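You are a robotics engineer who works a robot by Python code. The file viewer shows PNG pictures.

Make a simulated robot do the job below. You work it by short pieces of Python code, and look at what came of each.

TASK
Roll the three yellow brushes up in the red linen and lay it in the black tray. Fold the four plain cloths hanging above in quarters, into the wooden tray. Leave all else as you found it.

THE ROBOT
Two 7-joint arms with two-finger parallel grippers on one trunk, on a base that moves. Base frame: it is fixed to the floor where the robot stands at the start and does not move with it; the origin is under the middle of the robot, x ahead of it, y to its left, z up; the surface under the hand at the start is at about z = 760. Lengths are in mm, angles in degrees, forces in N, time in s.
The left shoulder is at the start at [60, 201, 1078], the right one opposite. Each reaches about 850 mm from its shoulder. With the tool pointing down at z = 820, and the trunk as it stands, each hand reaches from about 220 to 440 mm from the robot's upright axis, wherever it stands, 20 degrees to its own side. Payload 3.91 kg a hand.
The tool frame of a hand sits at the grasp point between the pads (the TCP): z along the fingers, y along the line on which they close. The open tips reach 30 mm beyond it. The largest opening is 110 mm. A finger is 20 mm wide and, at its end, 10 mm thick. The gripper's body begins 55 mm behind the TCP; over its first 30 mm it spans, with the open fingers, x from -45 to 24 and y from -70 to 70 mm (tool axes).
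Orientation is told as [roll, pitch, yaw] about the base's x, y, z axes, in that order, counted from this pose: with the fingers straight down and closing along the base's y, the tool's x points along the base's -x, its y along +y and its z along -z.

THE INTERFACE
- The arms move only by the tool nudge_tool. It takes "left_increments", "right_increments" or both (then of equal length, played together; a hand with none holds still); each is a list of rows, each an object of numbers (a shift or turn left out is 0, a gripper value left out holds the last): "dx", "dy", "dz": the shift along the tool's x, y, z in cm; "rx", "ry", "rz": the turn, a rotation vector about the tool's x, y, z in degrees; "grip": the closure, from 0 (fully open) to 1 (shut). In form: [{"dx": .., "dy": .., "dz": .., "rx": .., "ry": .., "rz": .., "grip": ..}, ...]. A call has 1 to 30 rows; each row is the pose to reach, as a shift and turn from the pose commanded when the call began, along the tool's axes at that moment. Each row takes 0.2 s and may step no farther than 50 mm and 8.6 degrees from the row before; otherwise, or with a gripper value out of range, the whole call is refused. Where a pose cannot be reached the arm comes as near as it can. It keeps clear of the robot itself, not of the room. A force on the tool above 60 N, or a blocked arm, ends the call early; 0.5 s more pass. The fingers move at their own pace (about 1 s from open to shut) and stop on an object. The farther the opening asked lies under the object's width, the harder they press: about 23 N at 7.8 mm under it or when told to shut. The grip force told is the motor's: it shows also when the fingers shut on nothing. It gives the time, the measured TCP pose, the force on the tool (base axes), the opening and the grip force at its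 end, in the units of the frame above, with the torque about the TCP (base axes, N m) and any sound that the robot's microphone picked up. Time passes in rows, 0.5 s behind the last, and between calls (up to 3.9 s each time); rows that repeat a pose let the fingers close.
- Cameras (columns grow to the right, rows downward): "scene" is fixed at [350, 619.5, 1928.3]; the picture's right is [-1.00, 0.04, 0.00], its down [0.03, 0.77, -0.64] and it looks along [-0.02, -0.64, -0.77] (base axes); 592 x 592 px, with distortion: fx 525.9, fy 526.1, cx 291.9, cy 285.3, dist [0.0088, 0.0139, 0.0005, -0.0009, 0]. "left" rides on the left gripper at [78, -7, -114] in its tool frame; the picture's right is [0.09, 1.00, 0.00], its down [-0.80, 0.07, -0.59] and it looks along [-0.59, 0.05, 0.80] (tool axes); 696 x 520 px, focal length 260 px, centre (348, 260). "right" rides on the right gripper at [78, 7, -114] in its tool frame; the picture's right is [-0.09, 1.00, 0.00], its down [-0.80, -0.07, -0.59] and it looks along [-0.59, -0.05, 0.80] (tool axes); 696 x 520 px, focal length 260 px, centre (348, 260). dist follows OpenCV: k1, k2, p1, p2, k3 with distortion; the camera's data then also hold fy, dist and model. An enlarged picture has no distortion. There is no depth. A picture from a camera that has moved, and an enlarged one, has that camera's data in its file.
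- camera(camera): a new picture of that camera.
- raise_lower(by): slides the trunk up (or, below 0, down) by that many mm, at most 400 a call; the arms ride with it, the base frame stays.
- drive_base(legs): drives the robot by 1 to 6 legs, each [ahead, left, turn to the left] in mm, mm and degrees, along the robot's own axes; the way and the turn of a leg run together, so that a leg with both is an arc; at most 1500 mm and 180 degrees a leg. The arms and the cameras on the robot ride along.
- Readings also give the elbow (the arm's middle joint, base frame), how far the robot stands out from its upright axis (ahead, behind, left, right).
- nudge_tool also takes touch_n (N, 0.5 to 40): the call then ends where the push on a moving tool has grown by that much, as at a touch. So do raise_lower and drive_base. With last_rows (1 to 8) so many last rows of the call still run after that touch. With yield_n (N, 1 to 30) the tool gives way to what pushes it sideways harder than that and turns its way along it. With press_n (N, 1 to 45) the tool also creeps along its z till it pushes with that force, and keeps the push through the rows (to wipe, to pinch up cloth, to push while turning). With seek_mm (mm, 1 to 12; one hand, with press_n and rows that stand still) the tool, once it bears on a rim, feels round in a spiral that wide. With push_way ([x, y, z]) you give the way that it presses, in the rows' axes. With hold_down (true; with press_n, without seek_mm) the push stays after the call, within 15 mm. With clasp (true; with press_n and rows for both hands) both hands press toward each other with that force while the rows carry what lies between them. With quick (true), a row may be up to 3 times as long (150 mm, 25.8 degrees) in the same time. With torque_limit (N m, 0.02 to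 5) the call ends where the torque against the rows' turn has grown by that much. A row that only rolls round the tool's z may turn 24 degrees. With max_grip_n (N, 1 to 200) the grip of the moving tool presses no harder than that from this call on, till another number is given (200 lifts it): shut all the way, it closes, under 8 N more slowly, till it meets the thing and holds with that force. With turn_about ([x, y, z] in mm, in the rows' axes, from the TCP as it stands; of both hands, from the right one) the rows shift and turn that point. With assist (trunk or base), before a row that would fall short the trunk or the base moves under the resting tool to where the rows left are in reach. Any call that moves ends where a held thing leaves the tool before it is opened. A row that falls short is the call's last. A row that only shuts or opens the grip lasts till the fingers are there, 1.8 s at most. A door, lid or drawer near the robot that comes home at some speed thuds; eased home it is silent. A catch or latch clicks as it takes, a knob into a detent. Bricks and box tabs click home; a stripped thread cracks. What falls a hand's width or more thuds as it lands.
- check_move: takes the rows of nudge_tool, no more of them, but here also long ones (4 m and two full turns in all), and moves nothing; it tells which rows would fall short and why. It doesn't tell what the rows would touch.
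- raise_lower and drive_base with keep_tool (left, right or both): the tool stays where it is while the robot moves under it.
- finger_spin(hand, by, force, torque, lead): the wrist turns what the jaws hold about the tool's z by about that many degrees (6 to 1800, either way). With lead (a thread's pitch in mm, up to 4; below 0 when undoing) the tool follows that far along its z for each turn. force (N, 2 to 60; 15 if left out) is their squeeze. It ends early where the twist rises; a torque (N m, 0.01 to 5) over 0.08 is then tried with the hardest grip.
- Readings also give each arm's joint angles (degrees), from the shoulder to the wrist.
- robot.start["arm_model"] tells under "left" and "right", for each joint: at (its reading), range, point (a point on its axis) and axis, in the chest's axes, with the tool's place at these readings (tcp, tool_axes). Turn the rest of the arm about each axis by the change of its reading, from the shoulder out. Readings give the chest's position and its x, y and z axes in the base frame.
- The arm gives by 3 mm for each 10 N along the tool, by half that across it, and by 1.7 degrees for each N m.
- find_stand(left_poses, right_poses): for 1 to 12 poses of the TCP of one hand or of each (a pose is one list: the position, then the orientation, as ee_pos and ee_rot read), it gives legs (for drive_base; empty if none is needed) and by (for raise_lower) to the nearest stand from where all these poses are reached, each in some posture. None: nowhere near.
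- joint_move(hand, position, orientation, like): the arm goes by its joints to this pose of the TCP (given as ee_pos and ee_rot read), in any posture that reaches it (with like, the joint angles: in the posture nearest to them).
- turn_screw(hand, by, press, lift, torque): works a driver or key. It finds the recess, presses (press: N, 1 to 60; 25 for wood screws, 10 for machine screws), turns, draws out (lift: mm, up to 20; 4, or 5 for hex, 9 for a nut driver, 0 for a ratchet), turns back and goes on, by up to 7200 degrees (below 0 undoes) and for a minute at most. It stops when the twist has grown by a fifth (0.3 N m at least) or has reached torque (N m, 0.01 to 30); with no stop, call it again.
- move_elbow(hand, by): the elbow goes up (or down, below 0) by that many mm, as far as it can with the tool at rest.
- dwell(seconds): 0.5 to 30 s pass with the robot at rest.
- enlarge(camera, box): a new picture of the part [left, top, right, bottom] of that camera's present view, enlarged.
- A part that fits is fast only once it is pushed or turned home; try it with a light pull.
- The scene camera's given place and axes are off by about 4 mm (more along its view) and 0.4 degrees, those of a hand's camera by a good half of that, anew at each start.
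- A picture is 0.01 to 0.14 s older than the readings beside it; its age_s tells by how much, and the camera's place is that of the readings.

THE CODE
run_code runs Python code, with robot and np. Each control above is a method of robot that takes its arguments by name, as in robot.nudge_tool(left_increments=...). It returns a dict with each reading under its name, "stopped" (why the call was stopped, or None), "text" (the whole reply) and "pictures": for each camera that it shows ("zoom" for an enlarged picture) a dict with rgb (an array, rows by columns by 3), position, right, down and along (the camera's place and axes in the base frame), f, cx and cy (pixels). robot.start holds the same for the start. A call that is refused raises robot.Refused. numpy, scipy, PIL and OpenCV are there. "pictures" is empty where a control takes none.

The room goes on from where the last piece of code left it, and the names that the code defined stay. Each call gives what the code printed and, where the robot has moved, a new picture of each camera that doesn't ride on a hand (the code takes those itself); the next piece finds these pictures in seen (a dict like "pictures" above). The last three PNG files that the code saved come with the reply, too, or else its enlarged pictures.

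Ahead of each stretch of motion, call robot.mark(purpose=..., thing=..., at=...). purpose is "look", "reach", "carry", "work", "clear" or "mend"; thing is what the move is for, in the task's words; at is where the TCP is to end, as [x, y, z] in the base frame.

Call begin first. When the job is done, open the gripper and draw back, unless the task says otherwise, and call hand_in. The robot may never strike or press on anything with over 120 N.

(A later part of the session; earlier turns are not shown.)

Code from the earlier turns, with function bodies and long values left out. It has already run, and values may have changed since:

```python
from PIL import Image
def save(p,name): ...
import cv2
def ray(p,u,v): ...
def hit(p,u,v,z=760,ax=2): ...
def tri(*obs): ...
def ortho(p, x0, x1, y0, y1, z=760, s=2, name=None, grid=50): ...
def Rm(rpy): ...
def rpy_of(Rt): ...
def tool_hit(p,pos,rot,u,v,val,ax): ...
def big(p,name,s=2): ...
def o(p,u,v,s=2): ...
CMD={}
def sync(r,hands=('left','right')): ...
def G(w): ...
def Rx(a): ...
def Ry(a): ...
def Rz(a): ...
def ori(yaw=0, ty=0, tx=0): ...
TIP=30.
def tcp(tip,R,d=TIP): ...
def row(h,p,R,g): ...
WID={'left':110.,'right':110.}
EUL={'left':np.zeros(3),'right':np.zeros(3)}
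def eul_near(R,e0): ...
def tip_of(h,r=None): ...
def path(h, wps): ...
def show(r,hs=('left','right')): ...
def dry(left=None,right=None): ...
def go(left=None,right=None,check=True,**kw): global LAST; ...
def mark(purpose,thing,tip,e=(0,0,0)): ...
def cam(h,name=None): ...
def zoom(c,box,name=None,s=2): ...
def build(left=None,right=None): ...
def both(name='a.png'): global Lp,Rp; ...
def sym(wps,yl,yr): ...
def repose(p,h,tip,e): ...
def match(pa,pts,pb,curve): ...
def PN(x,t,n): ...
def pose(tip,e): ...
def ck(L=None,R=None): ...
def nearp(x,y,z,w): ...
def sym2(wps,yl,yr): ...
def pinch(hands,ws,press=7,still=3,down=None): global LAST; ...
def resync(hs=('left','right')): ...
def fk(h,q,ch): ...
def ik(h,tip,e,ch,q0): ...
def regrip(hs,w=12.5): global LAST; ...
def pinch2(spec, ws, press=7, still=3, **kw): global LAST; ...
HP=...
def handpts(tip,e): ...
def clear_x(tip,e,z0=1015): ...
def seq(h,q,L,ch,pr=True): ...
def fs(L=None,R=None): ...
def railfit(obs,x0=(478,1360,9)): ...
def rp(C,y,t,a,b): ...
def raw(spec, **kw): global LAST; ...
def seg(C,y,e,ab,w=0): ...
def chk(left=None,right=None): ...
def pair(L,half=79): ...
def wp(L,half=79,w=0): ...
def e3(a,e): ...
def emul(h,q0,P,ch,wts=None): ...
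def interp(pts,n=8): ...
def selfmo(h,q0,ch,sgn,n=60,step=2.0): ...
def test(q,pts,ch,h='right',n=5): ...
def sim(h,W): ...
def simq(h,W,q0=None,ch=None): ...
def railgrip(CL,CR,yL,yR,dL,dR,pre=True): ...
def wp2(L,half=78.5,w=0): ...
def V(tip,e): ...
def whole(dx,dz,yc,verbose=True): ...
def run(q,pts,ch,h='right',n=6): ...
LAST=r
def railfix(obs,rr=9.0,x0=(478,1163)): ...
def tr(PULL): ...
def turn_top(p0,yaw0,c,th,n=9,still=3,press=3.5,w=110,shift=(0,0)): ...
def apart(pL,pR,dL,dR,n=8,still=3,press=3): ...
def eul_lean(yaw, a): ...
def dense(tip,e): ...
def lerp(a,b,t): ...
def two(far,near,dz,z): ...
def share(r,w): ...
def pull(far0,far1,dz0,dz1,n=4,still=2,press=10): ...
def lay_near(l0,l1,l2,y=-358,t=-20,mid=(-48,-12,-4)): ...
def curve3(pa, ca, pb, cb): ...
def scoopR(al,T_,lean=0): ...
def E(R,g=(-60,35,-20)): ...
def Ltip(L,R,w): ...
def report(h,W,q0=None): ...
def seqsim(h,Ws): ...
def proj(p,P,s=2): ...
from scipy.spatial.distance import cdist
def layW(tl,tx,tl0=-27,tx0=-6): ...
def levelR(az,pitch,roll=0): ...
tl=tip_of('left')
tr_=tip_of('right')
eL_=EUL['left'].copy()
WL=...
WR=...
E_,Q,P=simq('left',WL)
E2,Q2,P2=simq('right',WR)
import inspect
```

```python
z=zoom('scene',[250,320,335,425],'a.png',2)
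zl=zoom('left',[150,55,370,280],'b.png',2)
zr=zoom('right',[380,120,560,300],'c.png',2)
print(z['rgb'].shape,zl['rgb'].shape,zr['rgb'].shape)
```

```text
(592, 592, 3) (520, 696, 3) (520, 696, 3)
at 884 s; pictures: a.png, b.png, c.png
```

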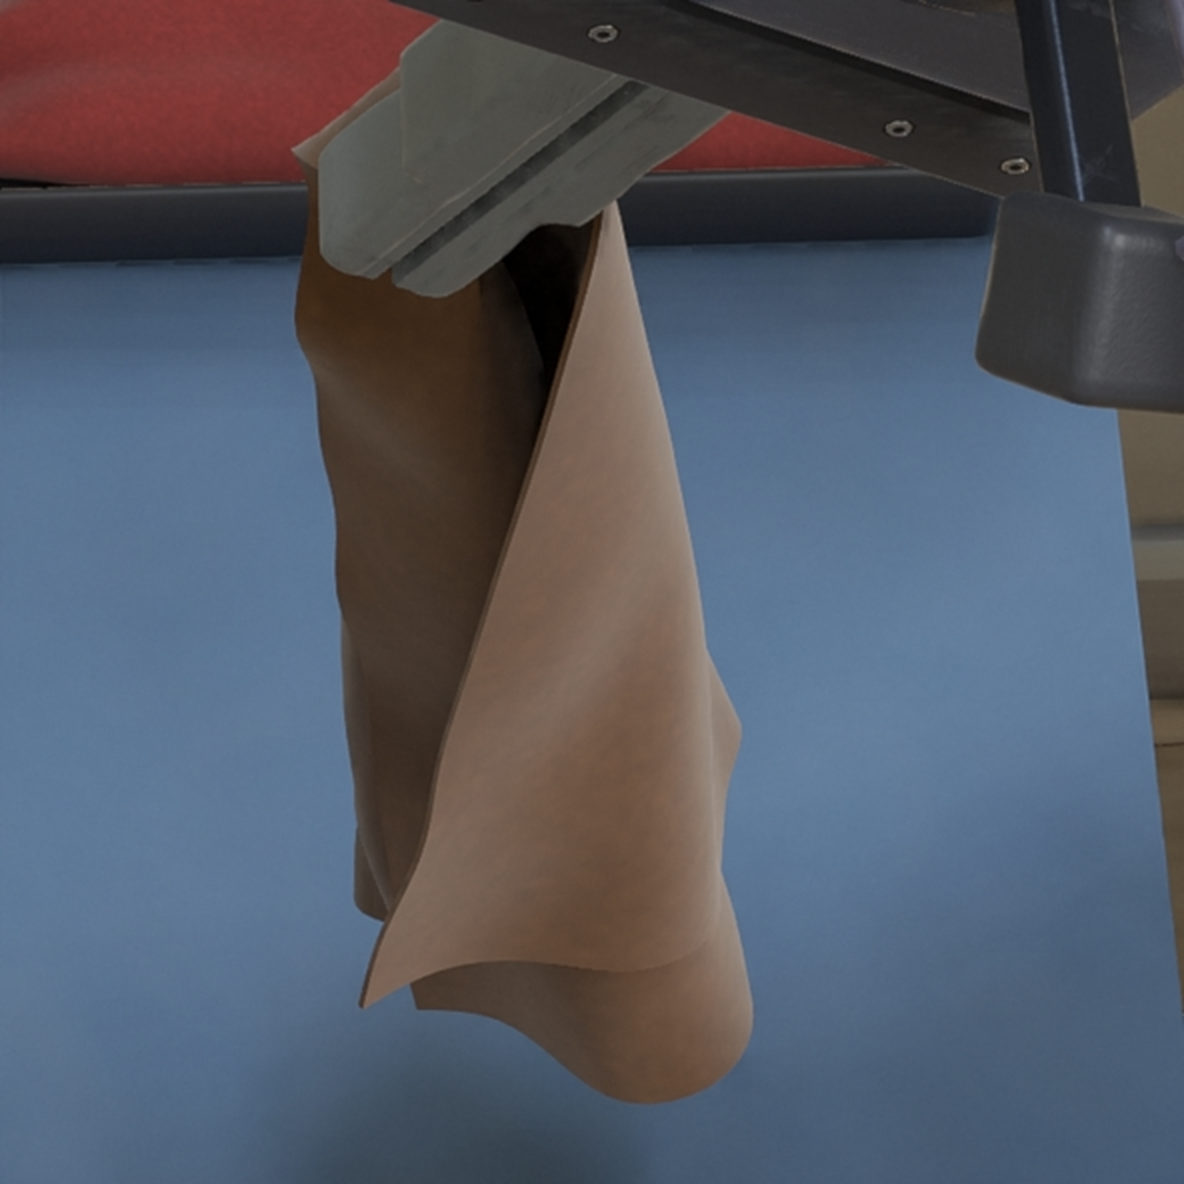

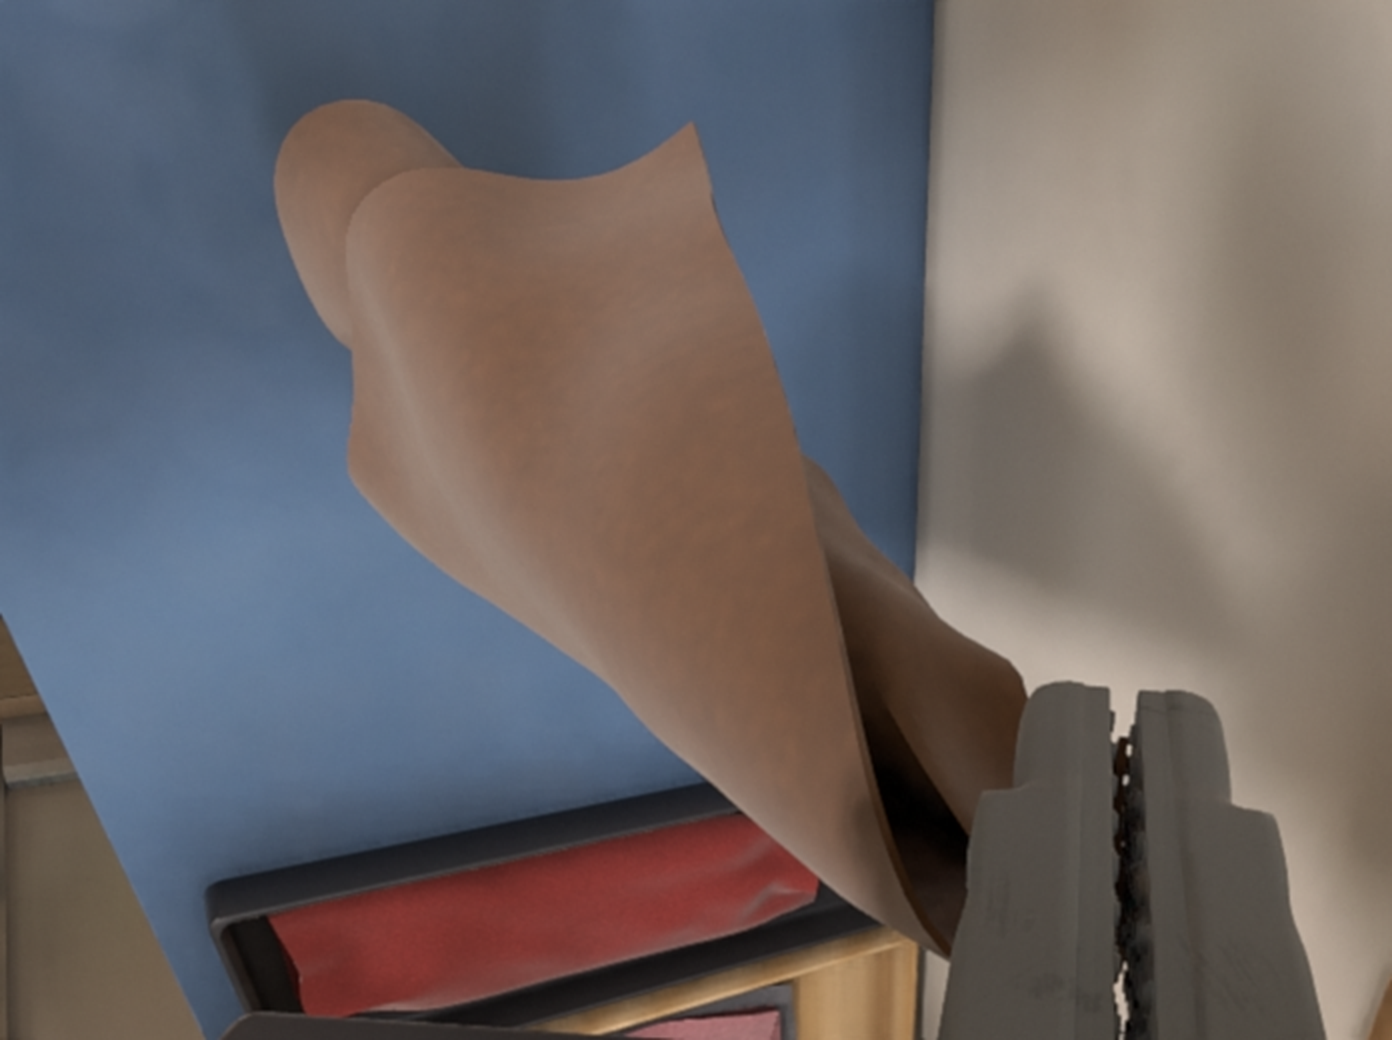

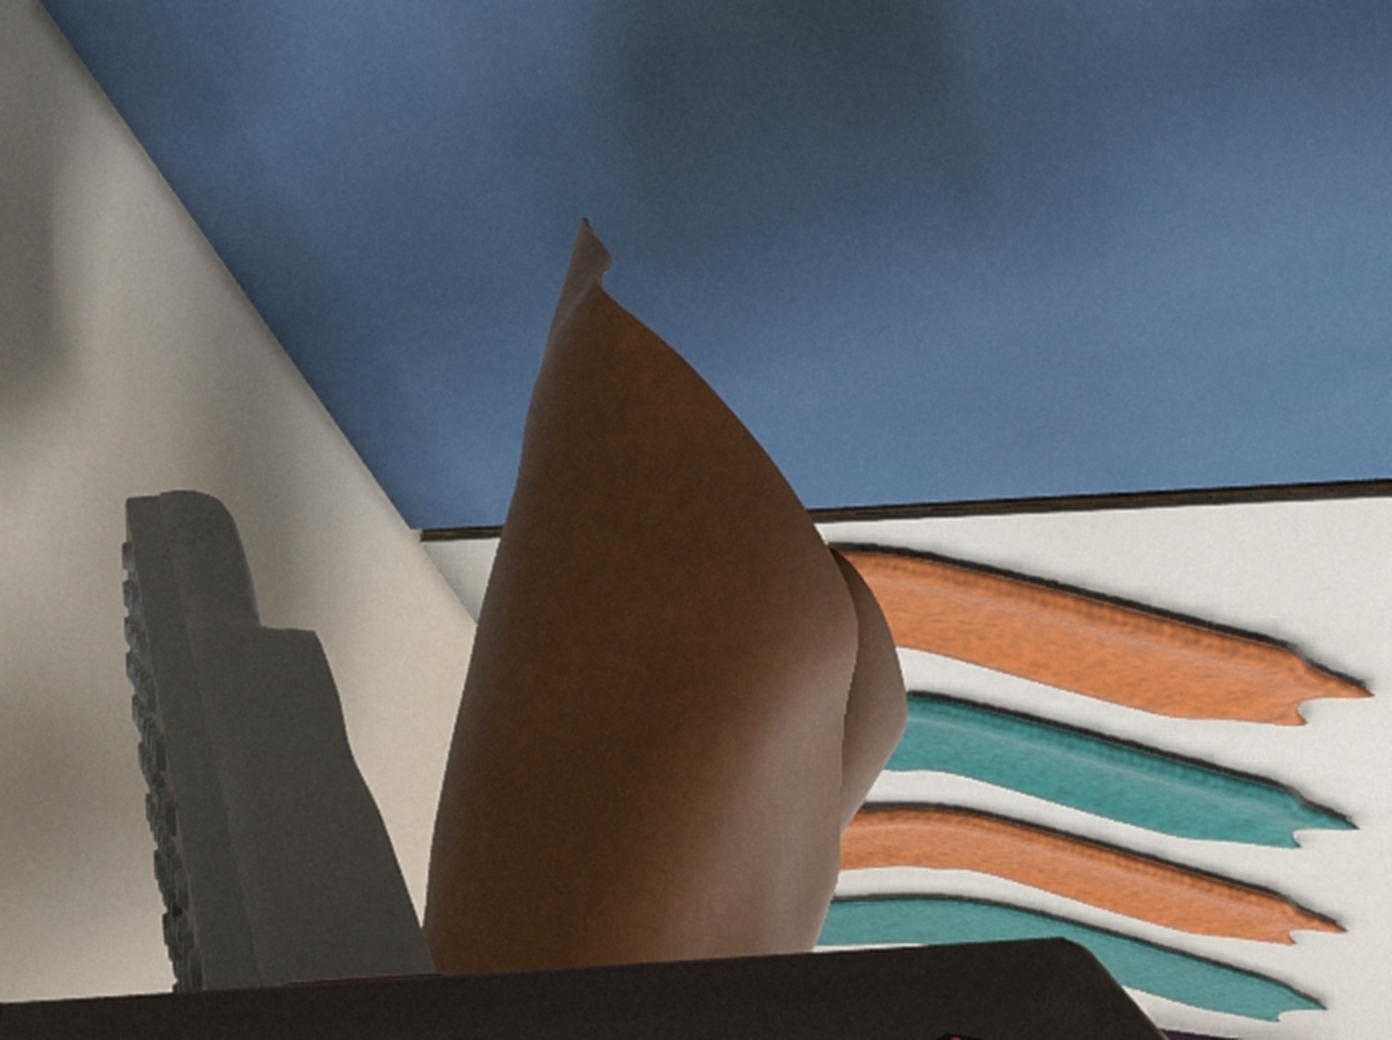

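```python
np.set_printoptions(precision=1,suppress=True)
C2,res=tri(o(z,363,1006),o(zl,693,123)); print('C2',C2,res)
print('hem'); hemc=curve3(z,[(382,935),(405,890),(426,830),(445,745),(480,620),(520,490),(560,360),(590,260)],zl,[(693,123),(712,195),(740,270),(770,350),(800,455),(822,550),(850,670),(875,800),(905,890),(945,955)])
print('other'); oth=curve3(z,[(400,985),(450,965),(510,960),(580,968),(640,970),(700,948)],zl,[(693,123),(660,148),(630,165),(590,178),(560,180),(500,174),(430,168),(385,180),(355,210),(347,260)])
print('low',tri(o(z,418,1009),o(zr,585,218)))
print('low2',tri(o(z,357,905),o(zr,585,218)))
print('low3',tri(o(z,357,905),o(zr,600,285)))
print('low4',tri(o(z,418,1009),o(zr,600,285)))
print(tip_of('left'), TIP)
```

```text
C2 [ 369.3  165.5 1017.2] [1.1, 1.1]
hem
(382, 935) [ 366.5  158.3 1029.8] [0.1, 0.1] [710. 186.]
(405, 890) [ 362.3  157.8 1044.4] [0.0, 0.0] [716. 206.]
(426, 830) [ 358.5  155.6 1060.6] [0.0, 0.0] [730. 242.]
(445, 745) [ 355.   150.7 1079.5] [0.0, 0.0] [753. 305.]
(480, 620) [ 348.8  144.3 1107.3] [0.0, 0.0] [786. 405.]
(520, 490) [ 342.1  137.  1133.8] [0.1, 0.1] [817. 527.]
(560, 360) [ 335.6  129.3 1158.6] [0.1, 0.1] [850. 669.]
(590, 260) [ 330.8  122.6 1175.7] [0.0, 0.0] [874. 794.]
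other
(400, 985) [ 363.7  168.1 1031.3] [0.0, 0.0] [693. 123.]
(450, 965) [ 355.5  160.5 1022.7] [0.0, 0.0] [636. 162.]
(510, 960) [ 345.4  155.9 1014.8] [0.0, 0.0] [570. 179.]
(580, 968) [ 333.6  155.6 1010.4] [0.1, 0.1] [496. 174.]
(640, 970) [ 323.5  155.8 1009.3] [0.0, 0.0] [433. 168.]
(700, 948) [ 313.1  151.3 1007.7] [0.0, 0.0] [372. 193.]
low (array([370.9,  72.5, 837.5]), [8.4, 8.4])
low2 (array([373.9,  59.3, 849.4]), [0.9, 0.9])
low3 (array([371.7,  67.3, 863.4]), [2.9, 2.9])
low4 (array([368.7,  80.7, 852. ]), [6.2, 6.2])
[ 365.  118. 1175.] 30.0
at 884 s; pictures: none, as the robot has not moved
```

```python
am=robot.start['arm_model']
for h in ('left','right'):
    print(h,{k:v for k,v in am[h].items() if k!='joints'} if isinstance(am[h],dict) else '')
    J=am[h]['joints'] if isinstance(am[h],dict) and 'joints' in am[h] else am[h]
    for j in J: print(j)
print(HP.reshape(-1,8,3).min(1),HP.reshape(-1,8,3).max(1)); print(LAST['text'])
```

```text
left {'at': [1.25, 14.78, -5.92, 109.93, -22.63, 54.97, 6.06], 'range': [[-129.0, 129.0], [-84.0, 118.0], [-147.0, 147.0], [2.0, 152.0], [-164.0, 164.0], [-115.0, 115.0], [-172.0, 172.0]], 'point': [[58.6, 145.8, -150.8], [58.3, 200.9, 0.4], [84.1, 235.0, 92.4], [144.1, 314.6, 307.0], [225.5, 305.9, 249.9], [398.6, 287.5, 128.6], [398.8, 287.5, 58.6]], 'axis': [[-0.0014, 0.3424, 0.9396], [-0.0213, 0.9393, -0.3424], [-0.2537, -0.3364, -0.9069], [-0.1209, 0.9413, -0.3153], [-0.8158, 0.0867, 0.5718], [0.106, 0.9944, 0.0004], [-0.0027, -0.0001, 1.0]], 'slides': [False, False, False, False, False, False, False], 'tcp': [399.2, 287.6, -76.4], 'tool_axes': [[-1.0, 0.0005, -0.0027], [0.0005, 1.0, 0.0001], [0.0027, 0.0001, -1.0]]}
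at
range
point
axis
slides
tcp
tool_axes
right {'at': [-31.13, 24.26, -3.93, 113.73, -20.36, 53.22, 41.21], 'range': [[-129.0, 129.0], [-84.0, 118.0], [-147.0, 147.0], [2.0, 152.0], [-164.0, 164.0], [-115.0, 115.0], [-172.0, 172.0]], 'point': [[58.6, -146.7, -150.9], [58.3, -201.9, 0.2], [93.9, -213.4, 94.5], [176.7, -240.3, 314.5], [237.1, -187.5, 255.0], [365.4, -75.4, 128.5], [365.6, -75.4, 58.5]], 'axis': [[0.0014, 0.3434, -0.9392], [-0.5175, 0.8039, 0.2931], [0.3503, -0.1135, 0.9298], [-0.4627, 0.8421, 0.2771], [0.6045, 0.5284, -0.5962], [-0.6594, 0.7518, -0.0023], [0.004, 0.0004, -1.0]], 'slides': [False, False, False, False, False, False, False], 'tcp': [366.2, -75.4, -76.5], 'tool_axes': [[-1.0, -0.0008, -0.004], [-0.0008, 1.0, 0.0004], [0.004, 0.0004, -1.0]]}
at
range
point
axis
slides
tcp
tool_axes
[[ -67.  -25. -140.]
 [ -45.  -70. -160.]
 [  60.  -28. -180.]
 [ -47.  -47. -280.]] [[   0.   25.  -80.]
 [  24.   70.  -85.]
 [ 105.   28. -120.]
 [  47.   47. -190.]]
time_s: 878.8
left_ee_pos: [347.9, 118.9, 1199.6]
left_ee_rot: [33.8, -4.1, -89.9]
left_wrist_force: [0.1, 0.1, -0.6]
left_ft_torque: [-0.01, -0.02, 0.0]
left_width: 2.0
left_grasp_force: 16.4
left_joint angles: [29.2, 27.0, 80.0, 91.4, -63.6, 76.4, -35.7]
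left_elbow: [43.0, 373.0, 1315.0]
right_ee_pos: [317.3, -120.3, 1081.2]
right_ee_rot: [-27.1, -32.3, 71.1]
right_wrist_force: [0.9, 0.3, 0.4]
right_ft_torque: [-0.08, 0.09, 0.01]
right_width: 28.6
right_grasp_force: 0.1
right_joint angles: [-54.1, 9.0, -42.0, 117.3, -2.4, 20.7, -53.5]
right_elbow: [-61.0, -277.0, 1386.0]
left joints allow a turn about the tool's z of: [140.0, -220.0]
right joints allow a turn about the tool's z of: [290.0, -130.0]
trunk travel left (down, up): [-502.0, 88.0]
robot x, y, heading: [-147.9, -0.9, -0.1]
stands out: [520.0, 290.0, 450.0, 340.0]
chest position: [-149.9, -1.1, 1057.6]
chest axes: [[1.0, -0.0021, -0.0015], [0.0021, 1.0, -0.0001], [0.0015, 0.0001, 1.0]]
stops so far: 2
at 884 s; pictures: none, as the robot has not moved
```

```python
eR=E(levelR(60,15),(70,-36,40)); print(eR)
WL=[(6,(355,117,1145),(-60,-22,-4),0),(8,(345,118,1120),(0,-10,-10),0),(12,(345,120,1115),(85,-10,-25),0)]
WR=[(14,(300,-95,1000),tuple((eR+EUL['right'])/2),32),(12,(280,-70,970),tuple(eR),36)]
report('left',WL); report('right',WR); dry(WL,WR)
```

```text
[ 81.5 -28.9  72.8]
[ 364  118 1171  -87  -33   -4    0] elb [  47  373 1313] wr [ 237  132 1369] q [ 28  28  79  91 -63  77 -34] hand ymin 53 xmax 378
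[ 362  118 1166  -83  -31   -4    0] elb [  50  371 1312] wr [ 242  132 1368] q [ 28  28  78  90 -62  78 -30] hand ymin 52 xmax 383
[ 360  117 1161  -78  -28   -4    0] elb [  54  370 1311] wr [ 248  132 1367] q [ 27  29  77  89 -60  79 -26] hand ymin 51 xmax 388
[ 358  117 1155  -72  -26   -4    0] elb [  58  368 1310] wr [ 255  132 1365] q [ 25  29  75  88 -59  80 -21] hand ymin 50 xmax 393
[ 357  117 1150  -66  -24   -4    0] elb [  62  366 1309] wr [ 261  132 1364] q [ 24  30  74  87 -57  81 -16] hand ymin 51 xmax 397
[ 355  117 1145  -60  -22   -4    0] elb [  65  364 1309] wr [ 267  132 1362] q [ 24  30  72  86 -56  82 -11] hand ymin 47 xmax 400
[ 353  117 1141  -54  -20   -4    0] elb [  67  362 1309] wr [ 272  133 1361] q [ 23  31  71  85 -54  83  -5] hand ymin 44 xmax 402
[ 352  117 1137  -47  -18   -5    0] elb [  69  361 1308] wr [ 278  135 1360] q [ 22  31  70  84 -53  84   1] hand ymin 42 xmax 403
[ 350  117 1133  -39  -16   -5    0] elb [  71  360 1308] wr [ 285  138 1358] q [ 22  31  68  84 -51  84   7] hand ymin 42 xmax 402
[ 349  117 1129  -31  -14   -6    0] elb [  72  359 1307] wr [ 291  141 1356] q [ 21  31  67  83 -49  85  14] hand ymin 43 xmax 400
[ 347  118 1126  -23  -13   -7    0] elb [  73  358 1307] wr [ 296  145 1354] q [ 21  31  66  82 -47  85  21] hand ymin 46 xmax 399
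[ 346  118 1123  -15  -11   -8    0] elb [  72  358 1308] wr [ 300  150 1352] q [ 21  31  65  82 -45  84  28] hand ymin 51 xmax 400
[ 345  118 1121   -8  -10   -9    0] elb [  71  358 1309] wr [ 303  154 1350] q [ 21  31  63  81 -43  84  35] hand ymin 57 xmax 399
[ 345  118 1120    0  -10  -10    0] elb [  68  358 1310] wr [ 304  158 1348] q [ 21  31  62  82 -41  83  41] hand ymin 62 xmax 397
[ 345  118 1119    8  -10  -11    0] elb [  64  359 1312] wr [ 304  162 1346] q [ 22  30  61  82 -39  82  48] hand ymin 62 xmax 399
[ 345  118 1119   16  -10  -12    0] elb [  60  359 1315] wr [ 304  167 1345] q [ 22  29  60  82 -37  80  55] hand ymin 63 xmax 401
[ 345  119 1118   24  -10  -14    0] elb [  56  360 1317] wr [ 304  173 1343] q [ 23  28  59  83 -35  79  62] hand ymin 66 xmax 401
[ 345  119 1117   33  -10  -15    0] elb [  51  360 1319] wr [ 304  179 1341] q [ 23  27  58  83 -33  77  70] hand ymin 68 xmax 405
[ 345  119 1117   42  -10  -17    0] elb [  47  360 1321] wr [ 304  185 1339] q [ 24  27  57  83 -31  76  77] hand ymin 62 xmax 409
[ 345  119 1116   50  -10  -18    0] elb [  43  361 1323] wr [ 304  191 1336] q [ 24  26  56  84 -28  74  84] hand ymin 59 xmax 411
[ 345  119 1116   58  -10  -20    0] elb [  39  361 1325] wr [ 304  197 1334] q [ 25  25  55  84 -26  73  90] hand ymin 59 xmax 412
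[ 345  120 1116   66  -10  -21    0] elb [  35  361 1327] wr [ 304  203 1332] q [ 25  25  54  85 -24  72  96] hand ymin 60 xmax 411
[ 345  120 1115   72  -10  -22    0] elb [  33  361 1328] wr [ 304  208 1329] q [ 25  24  53  85 -22  71 101] hand ymin 63 xmax 409
[ 345  120 1115   78  -10  -23    0] elb [  30  361 1329] wr [ 304  212 1327] q [ 26  24  52  85 -20  70 106] hand ymin 67 xmax 406
[ 345  120 1115   82  -10  -24    0] elb [  29  361 1330] wr [ 304  215 1326] q [ 26  23  51  85 -19  69 109] hand ymin 71 xmax 404
[ 345  120 1115   85  -10  -25    0] elb [  27  361 1330] wr [ 304  218 1325] q [ 26  23  51  86 -18  69 111] hand ymin 74 xmax 402
[ 333 -110 1057   70  -36   23   28] elb [ -59 -278 1386] wr [ 196 -184 1232] q [-52   9 -41 118   0  20 -56] hand ymin -264 xmax 349
[ 331 -109 1054   70  -36   24   29] elb [ -59 -280 1385] wr [ 194 -187 1228] q [-50   9 -39 119   3  19 -59] hand ymin -265 xmax 347
[ 329 -108 1050   71  -36   26   29] elb [ -58 -283 1384] wr [ 193 -191 1222] q [-47   9 -36 119   7  18 -63] hand ymin -267 xmax 345
[ 327 -108 1045   71  -35   27   29] elb [ -56 -286 1384] wr [ 191 -195 1216] q [-43   8 -34 120  13  17 -68] hand ymin -272 xmax 343
[ 324 -107 1041   72  -35   29   29] elb [ -54 -289 1382] wr [ 189 -200 1209] q [-39   8 -30 121  19  16 -75] hand ymin -277 xmax 341
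[ 321 -106 1036   72  -35   31   30] elb [ -52 -293 1381] wr [ 187 -204 1202] q [-34   8 -26 122  26  16 -83] hand ymin -282 xmax 338
[ 318 -105 1031   72  -34   33   30] elb [ -50 -297 1380] wr [ 185 -209 1194] q [-28   8 -21 124  35  15 -92] hand ymin -288 xmax 336
[ 316 -103 1026   73  -34   35   30] elb [ -46 -300 1378] wr [ 183 -214 1185] q [ -23    8  -17  125   44   16 -101] hand ymin -293 xmax 333
[ 313 -102 1021   73  -34   37   31] elb [ -43 -303 1377] wr [ 181 -219 1177] q [ -18    9  -13  126   53   16 -111] hand ymin -298 xmax 331
[ 310 -101 1016   74  -34   39   31] elb [ -39 -306 1376] wr [ 180 -224 1168] q [ -13    9  -10  126   62   17 -120] hand ymin -303 xmax 329
[ 307  -99 1012   74  -33   41   31] elb [ -34 -308 1374] wr [ 178 -229 1159] q [ -10   10   -9  127   69   19 -128] hand ymin -308 xmax 326
[ 305  -98 1007   75  -33   43   31] elb [ -29 -309 1373] wr [ 176 -233 1151] q [  -8   11   -8  128   75   21 -135] hand ymin -313 xmax 324
[ 302  -96 1003   75  -33   45   32] elb [ -24 -310 1371] wr [ 175 -237 1142] q [  -6   12   -7  129   80   23 -140] hand ymin -317 xmax 322
[ 300  -95 1000   76  -32   47   32] elb [ -18 -311 1370] wr [ 174 -241 1134] q [  -4   13   -7  129   84   26 -144] hand ymin -321 xmax 321
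[298 -93 997  76 -32  49  32] elb [ -12 -312 1368] wr [ 173 -245 1126] q [  -3   14   -7  130   87   28 -148] hand ymin -324 xmax 319
[296 -91 994  77 -32  52  33] elb [  -5 -313 1366] wr [ 172 -248 1117] q [  -2   15   -7  130   89   31 -151] hand ymin -327 xmax 317
[294 -89 990  77 -31  54  33] elb [   3 -314 1363] wr [ 171 -252 1107] q [   0   16   -7  131   91   34 -154] hand ymin -330 xmax 316
[292 -87 987  78 -31  57  33] elb [  12 -315 1359] wr [ 170 -255 1097] q [   1   18   -8  131   93   38 -157] hand ymin -333 xmax 314
[290 -84 984  78 -31  59  34] elb [  22 -317 1355] wr [ 169 -258 1086] q [   2   20   -8  131   95   41 -160] hand ymin -335 xmax 312
[288 -82 981  79 -30  62  34] elb [  32 -318 1351] wr [ 169 -261 1076] q [   4   22   -8  132   96   44 -162] hand ymin -337 xmax 311
[286 -79 978  80 -30  64  34] elb [  42 -320 1345] wr [ 168 -263 1066] q [   5   23   -8  132   97   47 -164] hand ymin -338 xmax 309
[284 -77 976  80 -30  67  35] elb [  51 -322 1340] wr [ 167 -264 1056] q [   6   25   -8  132   97   50 -166] hand ymin -338 xmax 308
[283 -74 974  81 -29  69  35] elb [  60 -324 1335] wr [ 167 -265 1048] q [   7   27   -7  132   98   52 -167] hand ymin -339 xmax 307
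[281 -73 972  81 -29  71  35] elb [  67 -326 1330] wr [ 167 -266 1040] q [   8   28   -7  132   98   54 -168] hand ymin -338 xmax 306
[281 -71 971  81 -29  72  36] elb [  73 -327 1326] wr [ 167 -266 1035] q [   8   30   -7  132   98   56 -169] hand ymin -338 xmax 305
[280 -70 970  82 -29  73  36] elb [  76 -328 1323] wr [ 166 -267 1031] q [   9   30   -7  132   98   57 -170] hand ymin -338 xmax 305
check: left hand would fall short: row 29, 30 (row 29: joint 7 at its end (1 is at the shoulder); short by 0.0 mm and 43.0 degrees; another posture of the arm reaches the last pose; with assist the robot looks for a place from which the rows are in reach)
at 884 s; pictures: scene
```

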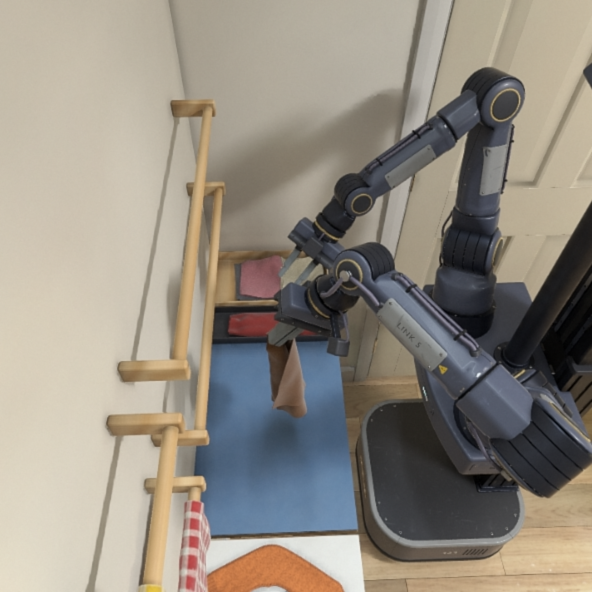

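```python
eR=E(levelR(45,20),(70,-36,40)); print(eR)
mark('work','brown cloth',(345,120,1115),(85,-10,-25))
WL1=[(6,(355,117,1145),(-60,-22,-4),0),(8,(345,118,1120),(0,-10,-10),0)]
WL2=[(12,(345,120,1115),(85,-10,-25),0)]
WR1=[(14,(300,-100,1020),(73,-38,36),32)]
r=go(left=WL1,right=WR1)
if not r['stopped']:
    WR2=[(12,(280,-80,985),tuple(eR),36)]
    sim('right',WR2)
    r=go(left=WL2,right=WR2)
both('a.png')
```

```text
[ 71.1 -41.6  62.8]
left: tip [ 345.2  117.  1119.9] eul [ -0.   -9.7 -10.2] F [ 0.   0.2 -0.3] w 2.0 gf 16.7 elb [  68.  359. 1310.] q [ 22  30  63  82 -41  83  41]
right: tip [ 299.8 -101.4 1019.2] eul [ 73.1 -37.9  35.7] F [1.3 0.  0.2] w 31.6 gf 0.1 elb [ -58. -312. 1376.] q [ -11    6   -3  131   70    8 -127]
t 887.8 stopped: None chest z 1057.3
  >> ["left joints allow a turn about the tool's z of: [230.0, -140.0]", "right joints allow a turn about the tool's z of: [300.0, -190.0]", 'stops so far: 2']
right elb y -318..-314 x<=29 z>=1351 end [  30. -319. 1351.] qend [   4   21   -4  141  123   46 -178] qmin [  -7    7   -4  132   82    9 -178] qmax [   4   21    1  141  123   46 -138]
left: tip [ 344.8  119.2 1115.2] eul [ 84.8 -10.2 -25.1] F [-0.2 -0.1 -0.2] w 2.0 gf 17.2 elb [  24.  360. 1333.] q [ 26  22  50  86 -17  68 110]
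right: tip [279.6 -81.1 984. ] eul [ 71.  -41.4  62.3] F [1.3 0.  0.6] w 34.7 gf 0.0 elb [  33. -280. 1362.] q [ -14   22  -24  141  121   52 -173]
t 891.4 stopped: None chest z 1057.6
  >> ["left joints allow a turn about the tool's z of: [320.0, -70.0]", "right joints allow a turn about the tool's z of: [360.0, 0.0]", 'stops so far: 2']
at 892 s; pictures: scene, a.png
```

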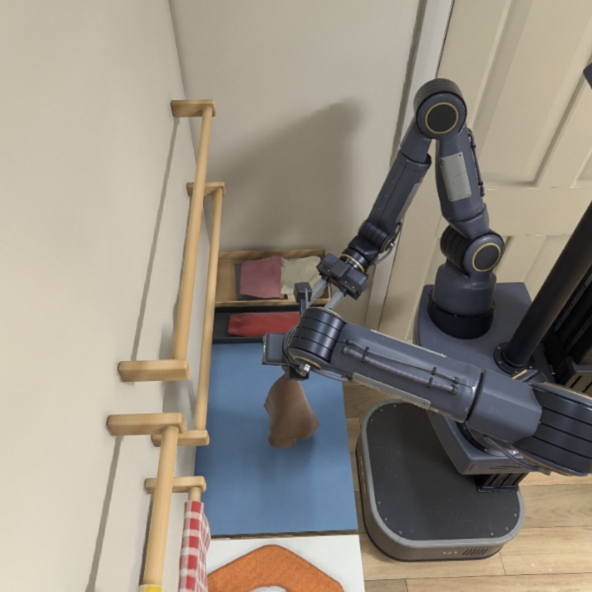

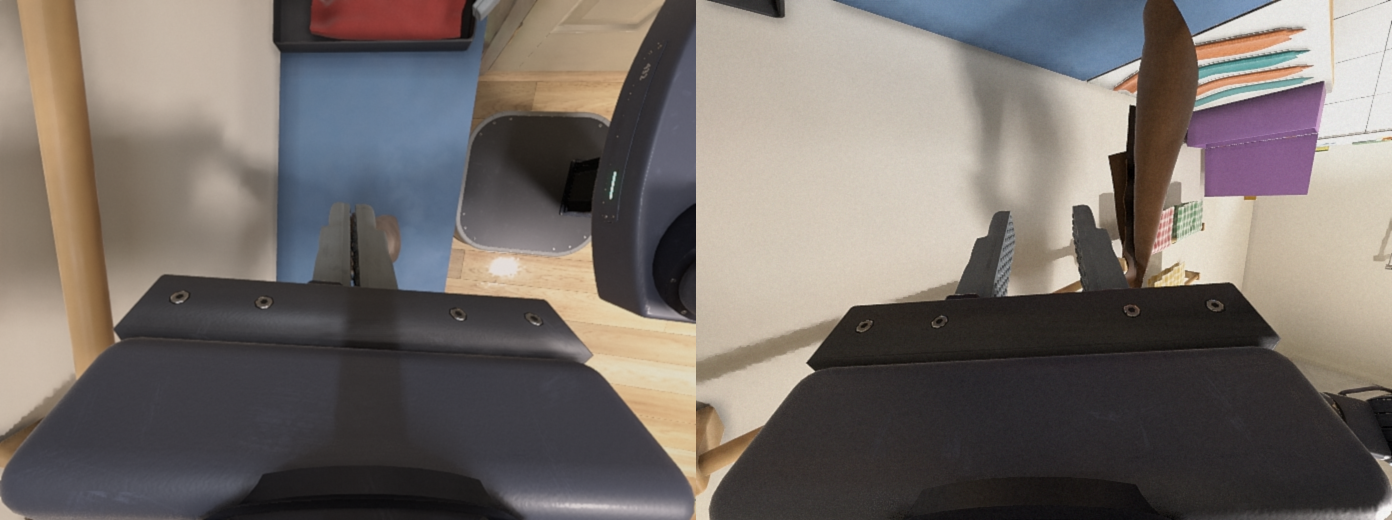

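```python
z=zoom('scene',[245,360,340,455],'a.png',2)
zr=zoom('right',[300,0,620,300],'b.png',2)
zl=zoom('left',[320,170,460,290],'c.png',2)
```

```text
at 898 s; pictures: a.png, b.png, c.png
```

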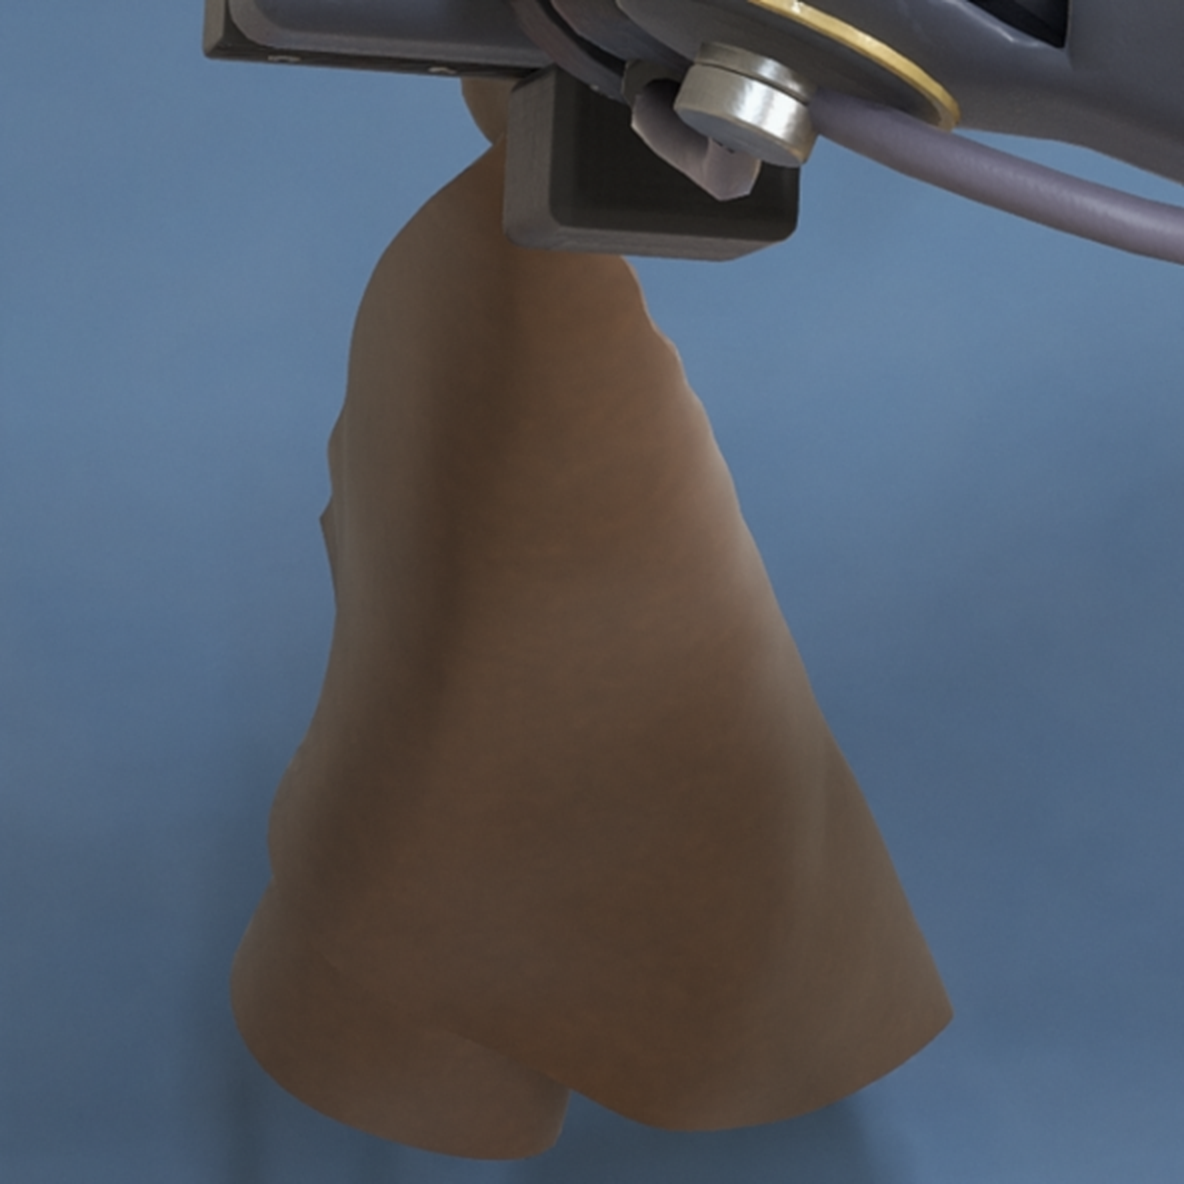

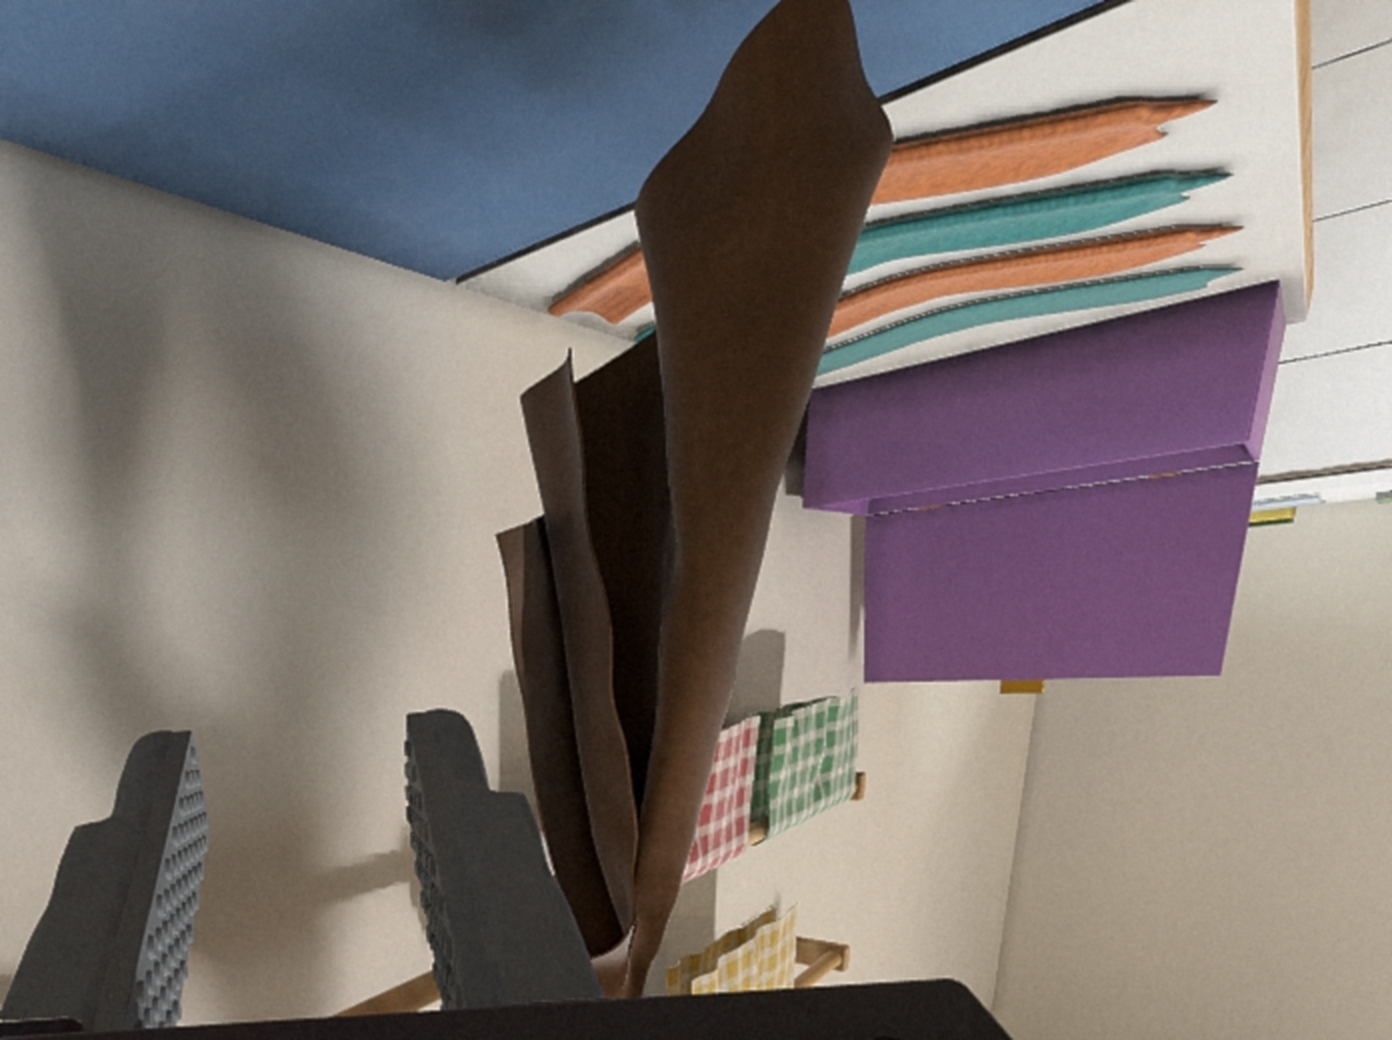

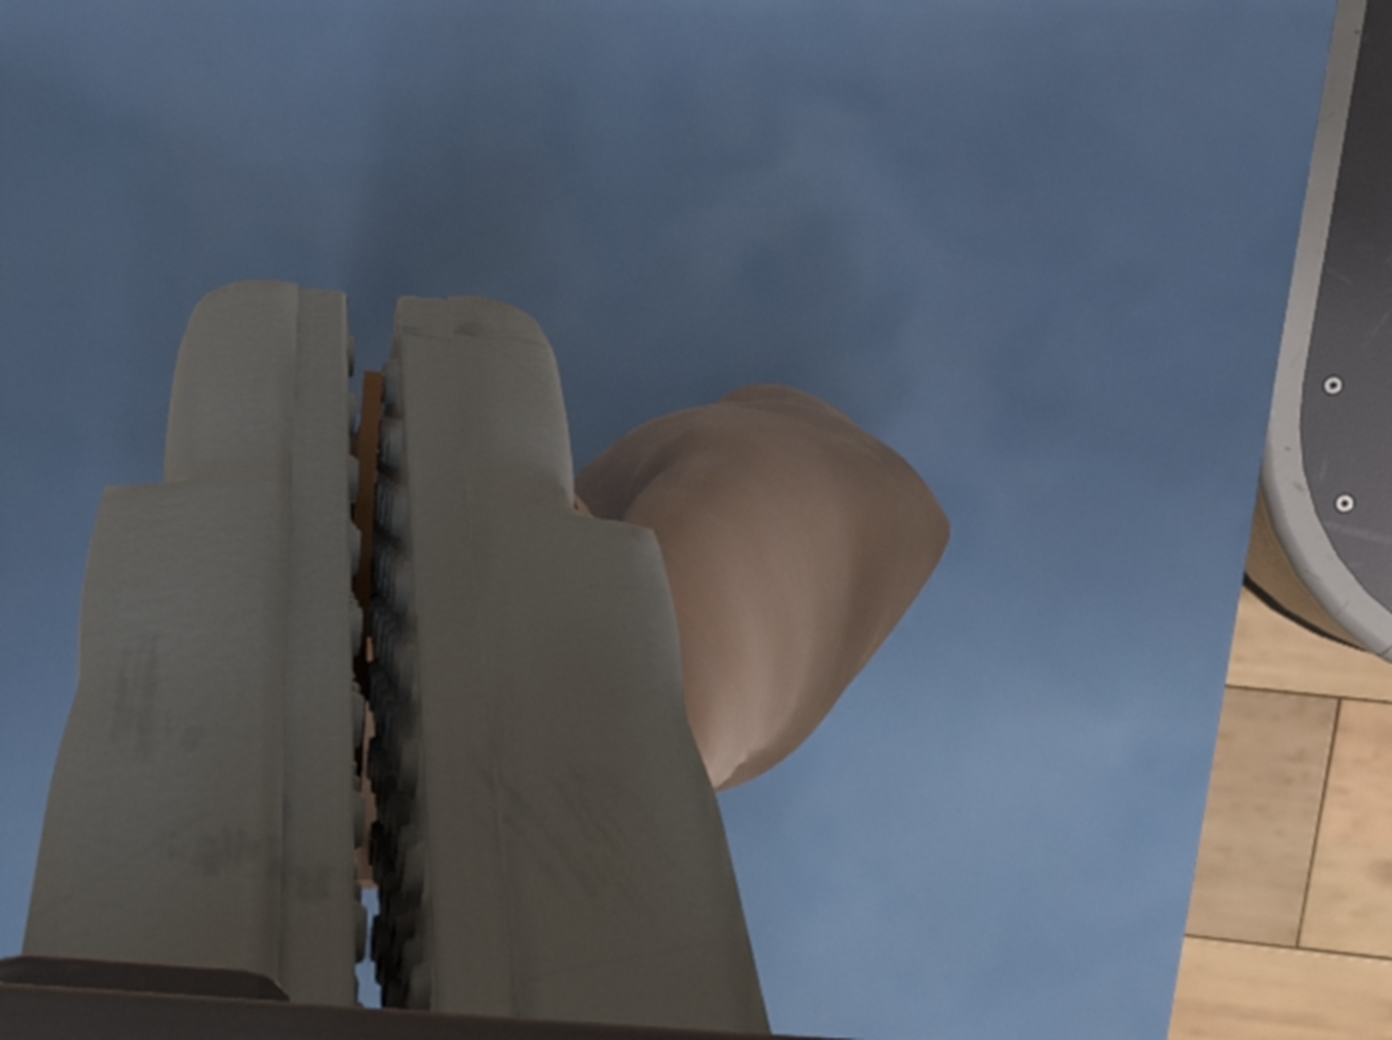

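```python
print('C2',tri(o(zr,498,535),o(z,320,520)))
for uv in [(330,440),(300,745),(270,820),(233,975),(952,1015)]:
    print(uv,'C2',tri(o(zr,498,535),o(z,*uv)),'C4',tri(o(zr,570,348),o(z,*uv)),'b',tri(o(zr,521,397),o(z,*uv)))
print(zr['position'])
for zz in (880,900,920,940,960,980,1000):
    print(zz,hit(zr,498/2,535/2,zz),hit(zr,570/2,348/2,zz),hit(zr,521/2,397/2,zz))
im=cv2.rotate(zoom('right',[390,80,520,290])['rgb'],cv2.ROTATE_180); im=np.clip(255*(im/255.)**0.55,0,255).astype(np.uint8)
Image.fromarray(cv2.resize(im,None,fx=2,fy=2,interpolation=cv2.INTER_CUBIC)).save('a.png')
```

```text
C2 (array([372.9, 105.4, 929.4]), [2.6, 2.6])
(330, 440) C2 (array([368.4,  93.9, 931.4]), [5.8, 5.8]) C4 (array([352.8,  80.1, 885.9]), [24.7, 24.7]) b (array([360.7,  80.2, 894.4]), [15.9, 15.9])
(300, 745) C2 (array([384.2, 136.9, 924. ]), [6.6, 6.6]) C4 (array([367.9, 124.5, 871.6]), [14.4, 14.4]) b (array([376.5, 123.8, 881.5]), [4.4, 4.4])
(270, 820) C2 (array([390.5, 148.3, 922.5]), [8.0, 8.0]) C4 (array([374. , 136. , 868.1]), [13.6, 13.6]) b (array([382.7, 135.2, 878.5]), [3.2, 3.2])
(233, 975) C2 (array([400.5, 170.2, 919.2]), [12.6, 12.6]) C4 (array([383.7, 158.7, 861.2]), [10.1, 10.1]) b (array([392.8, 157.4, 872.4]), [0.9, 0.9])
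(952, 1015) C2 (array([324.9, 149. , 916.8]), [62.8, 62.8]) C4 (array([309.6, 141.7, 864.9]), [45.4, 45.4]) b (array([316.7, 138.8, 875.6]), [54.6, 54.6])
[ 161.  -191.7  960.6]
880 [690.  561.1 880. ] [330.6  89.5 880. ] [374.  127.6 880. ]
900 [558.8 374.3 900. ] [288.5  19.7 900. ] [321.1  48.4 900. ]
920 [427.5 187.5 920. ] [246.4 -50.1 920. ] [268.3 -30.9 920. ]
940 [296.2   0.7 940. ] [ 204.3 -119.8  940. ] [ 215.4 -110.1  940. ]
960 [ 164.9 -186.1  960. ] [ 162.3 -189.6  960. ] [ 162.6 -189.3  960. ]
980 [  33.7 -372.9  980. ] [ 120.2 -259.4  980. ] [ 109.7 -268.6  980. ]
1000 [ -97.6 -559.7 1000. ] [  78.1 -329.2 1000. ] [  56.9 -347.8 1000. ]
at 900 s; pictures: a.png
```

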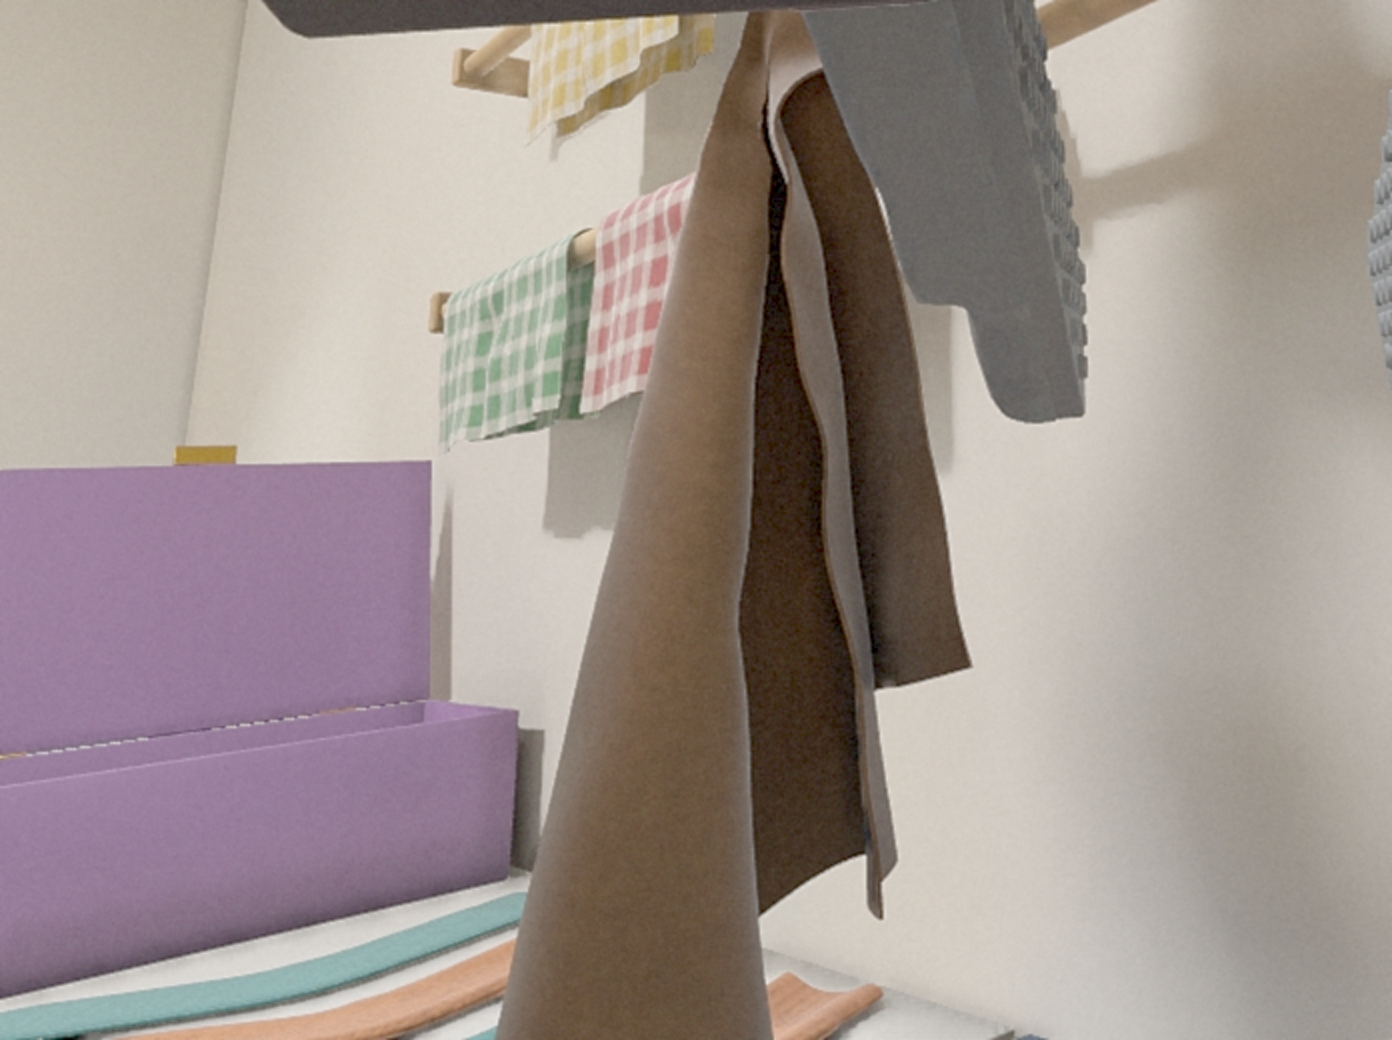

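```python
zr0=zr; zr1=zoom('right',[390,80,520,290])
for az,p,ro in [(78,5,0),(78,5,10),(78,5,-10),(70,0,0),(85,0,0),(78,15,0)]:
    e=E(levelR(az,p,ro),EUL['right']); R=ori(*e); T_=np.array([372,112,942.])-R[:,2]*70
    W=[(12,tuple(T_),tuple(e),24),(5,(372,118,942),tuple(e),24)]
    print(az,p,ro,e,T_); sim('right',W); dry(right=W)
```

```text
78 5 0 [ 88.9 -12.   84.9] [357.5  43.8 948.1]
right elb y -278..-191 x<=195 z>=1235 end [ 196. -192. 1236.] qend [ -14   61   -9   96  103   66 -158] qmin [ -14   25  -24   96   95   54 -170] qmax [  -6   61   -9  139  117   73 -158]
check: every row is in reach
78 5 10 [ 78.9 -12.   84.9] [357.5  43.8 948.1]
right elb y -278..-194 x<=196 z>=1235 end [ 196. -194. 1235.] qend [ -13   61   -8   96  103   65 -148] qmin [ -13   25  -24   96   95   54 -169] qmax [  -6   61   -8  139  117   72 -148]
check: every row is in reach
78 5 -10 [ 98.9 -12.   84.9] [357.5  43.8 948.1]
right elb y -278..-189 x<=195 z>=1236 end [ 195. -189. 1236.] qend [ -14   61  -10   96  103   66 -168] qmin [ -14   25  -24   96   95   54 -171] qmax [  -7   61  -10  139  117   73 -167]
check: every row is in reach
70 0 0 [ 90. -20.  90.] [348.1  46.2 942. ]
right elb y -277..-188 x<=200 z>=1227 end [ 200. -189. 1228.] qend [ -14   63   -7  101  116   69 -169] qmin [ -14   25  -24  101  107   55 -172] qmax [  -6   63   -7  139  119   76 -169]
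check: every row is in reach
85 0 0 [90. -5. 90.] [365.9  42.3 942. ]
right elb y -278..-196 x<=210 z>=1208 end [ 211. -196. 1209.] qend [ -11   66   -8   88   95   73 -154] qmin [ -12   25  -24   88   89   55 -169] qmax [  -3   66   -8  138  116   80 -154]
check: every row is in reach
78 15 0 [ 86.9 -11.6  74.7] [357.9  45.9 960.1]
right elb y -278..-185 x<=175 z>=1264 end [ 175. -185. 1264.] qend [ -18   56  -11   97   98   56 -150] qmin [ -18   24  -24   97   90   53 -170] qmax [ -11   56  -11  139  117   63 -149]
check: every row is in reach
at 900 s; pictures: scene, 1513_zoom.png
```

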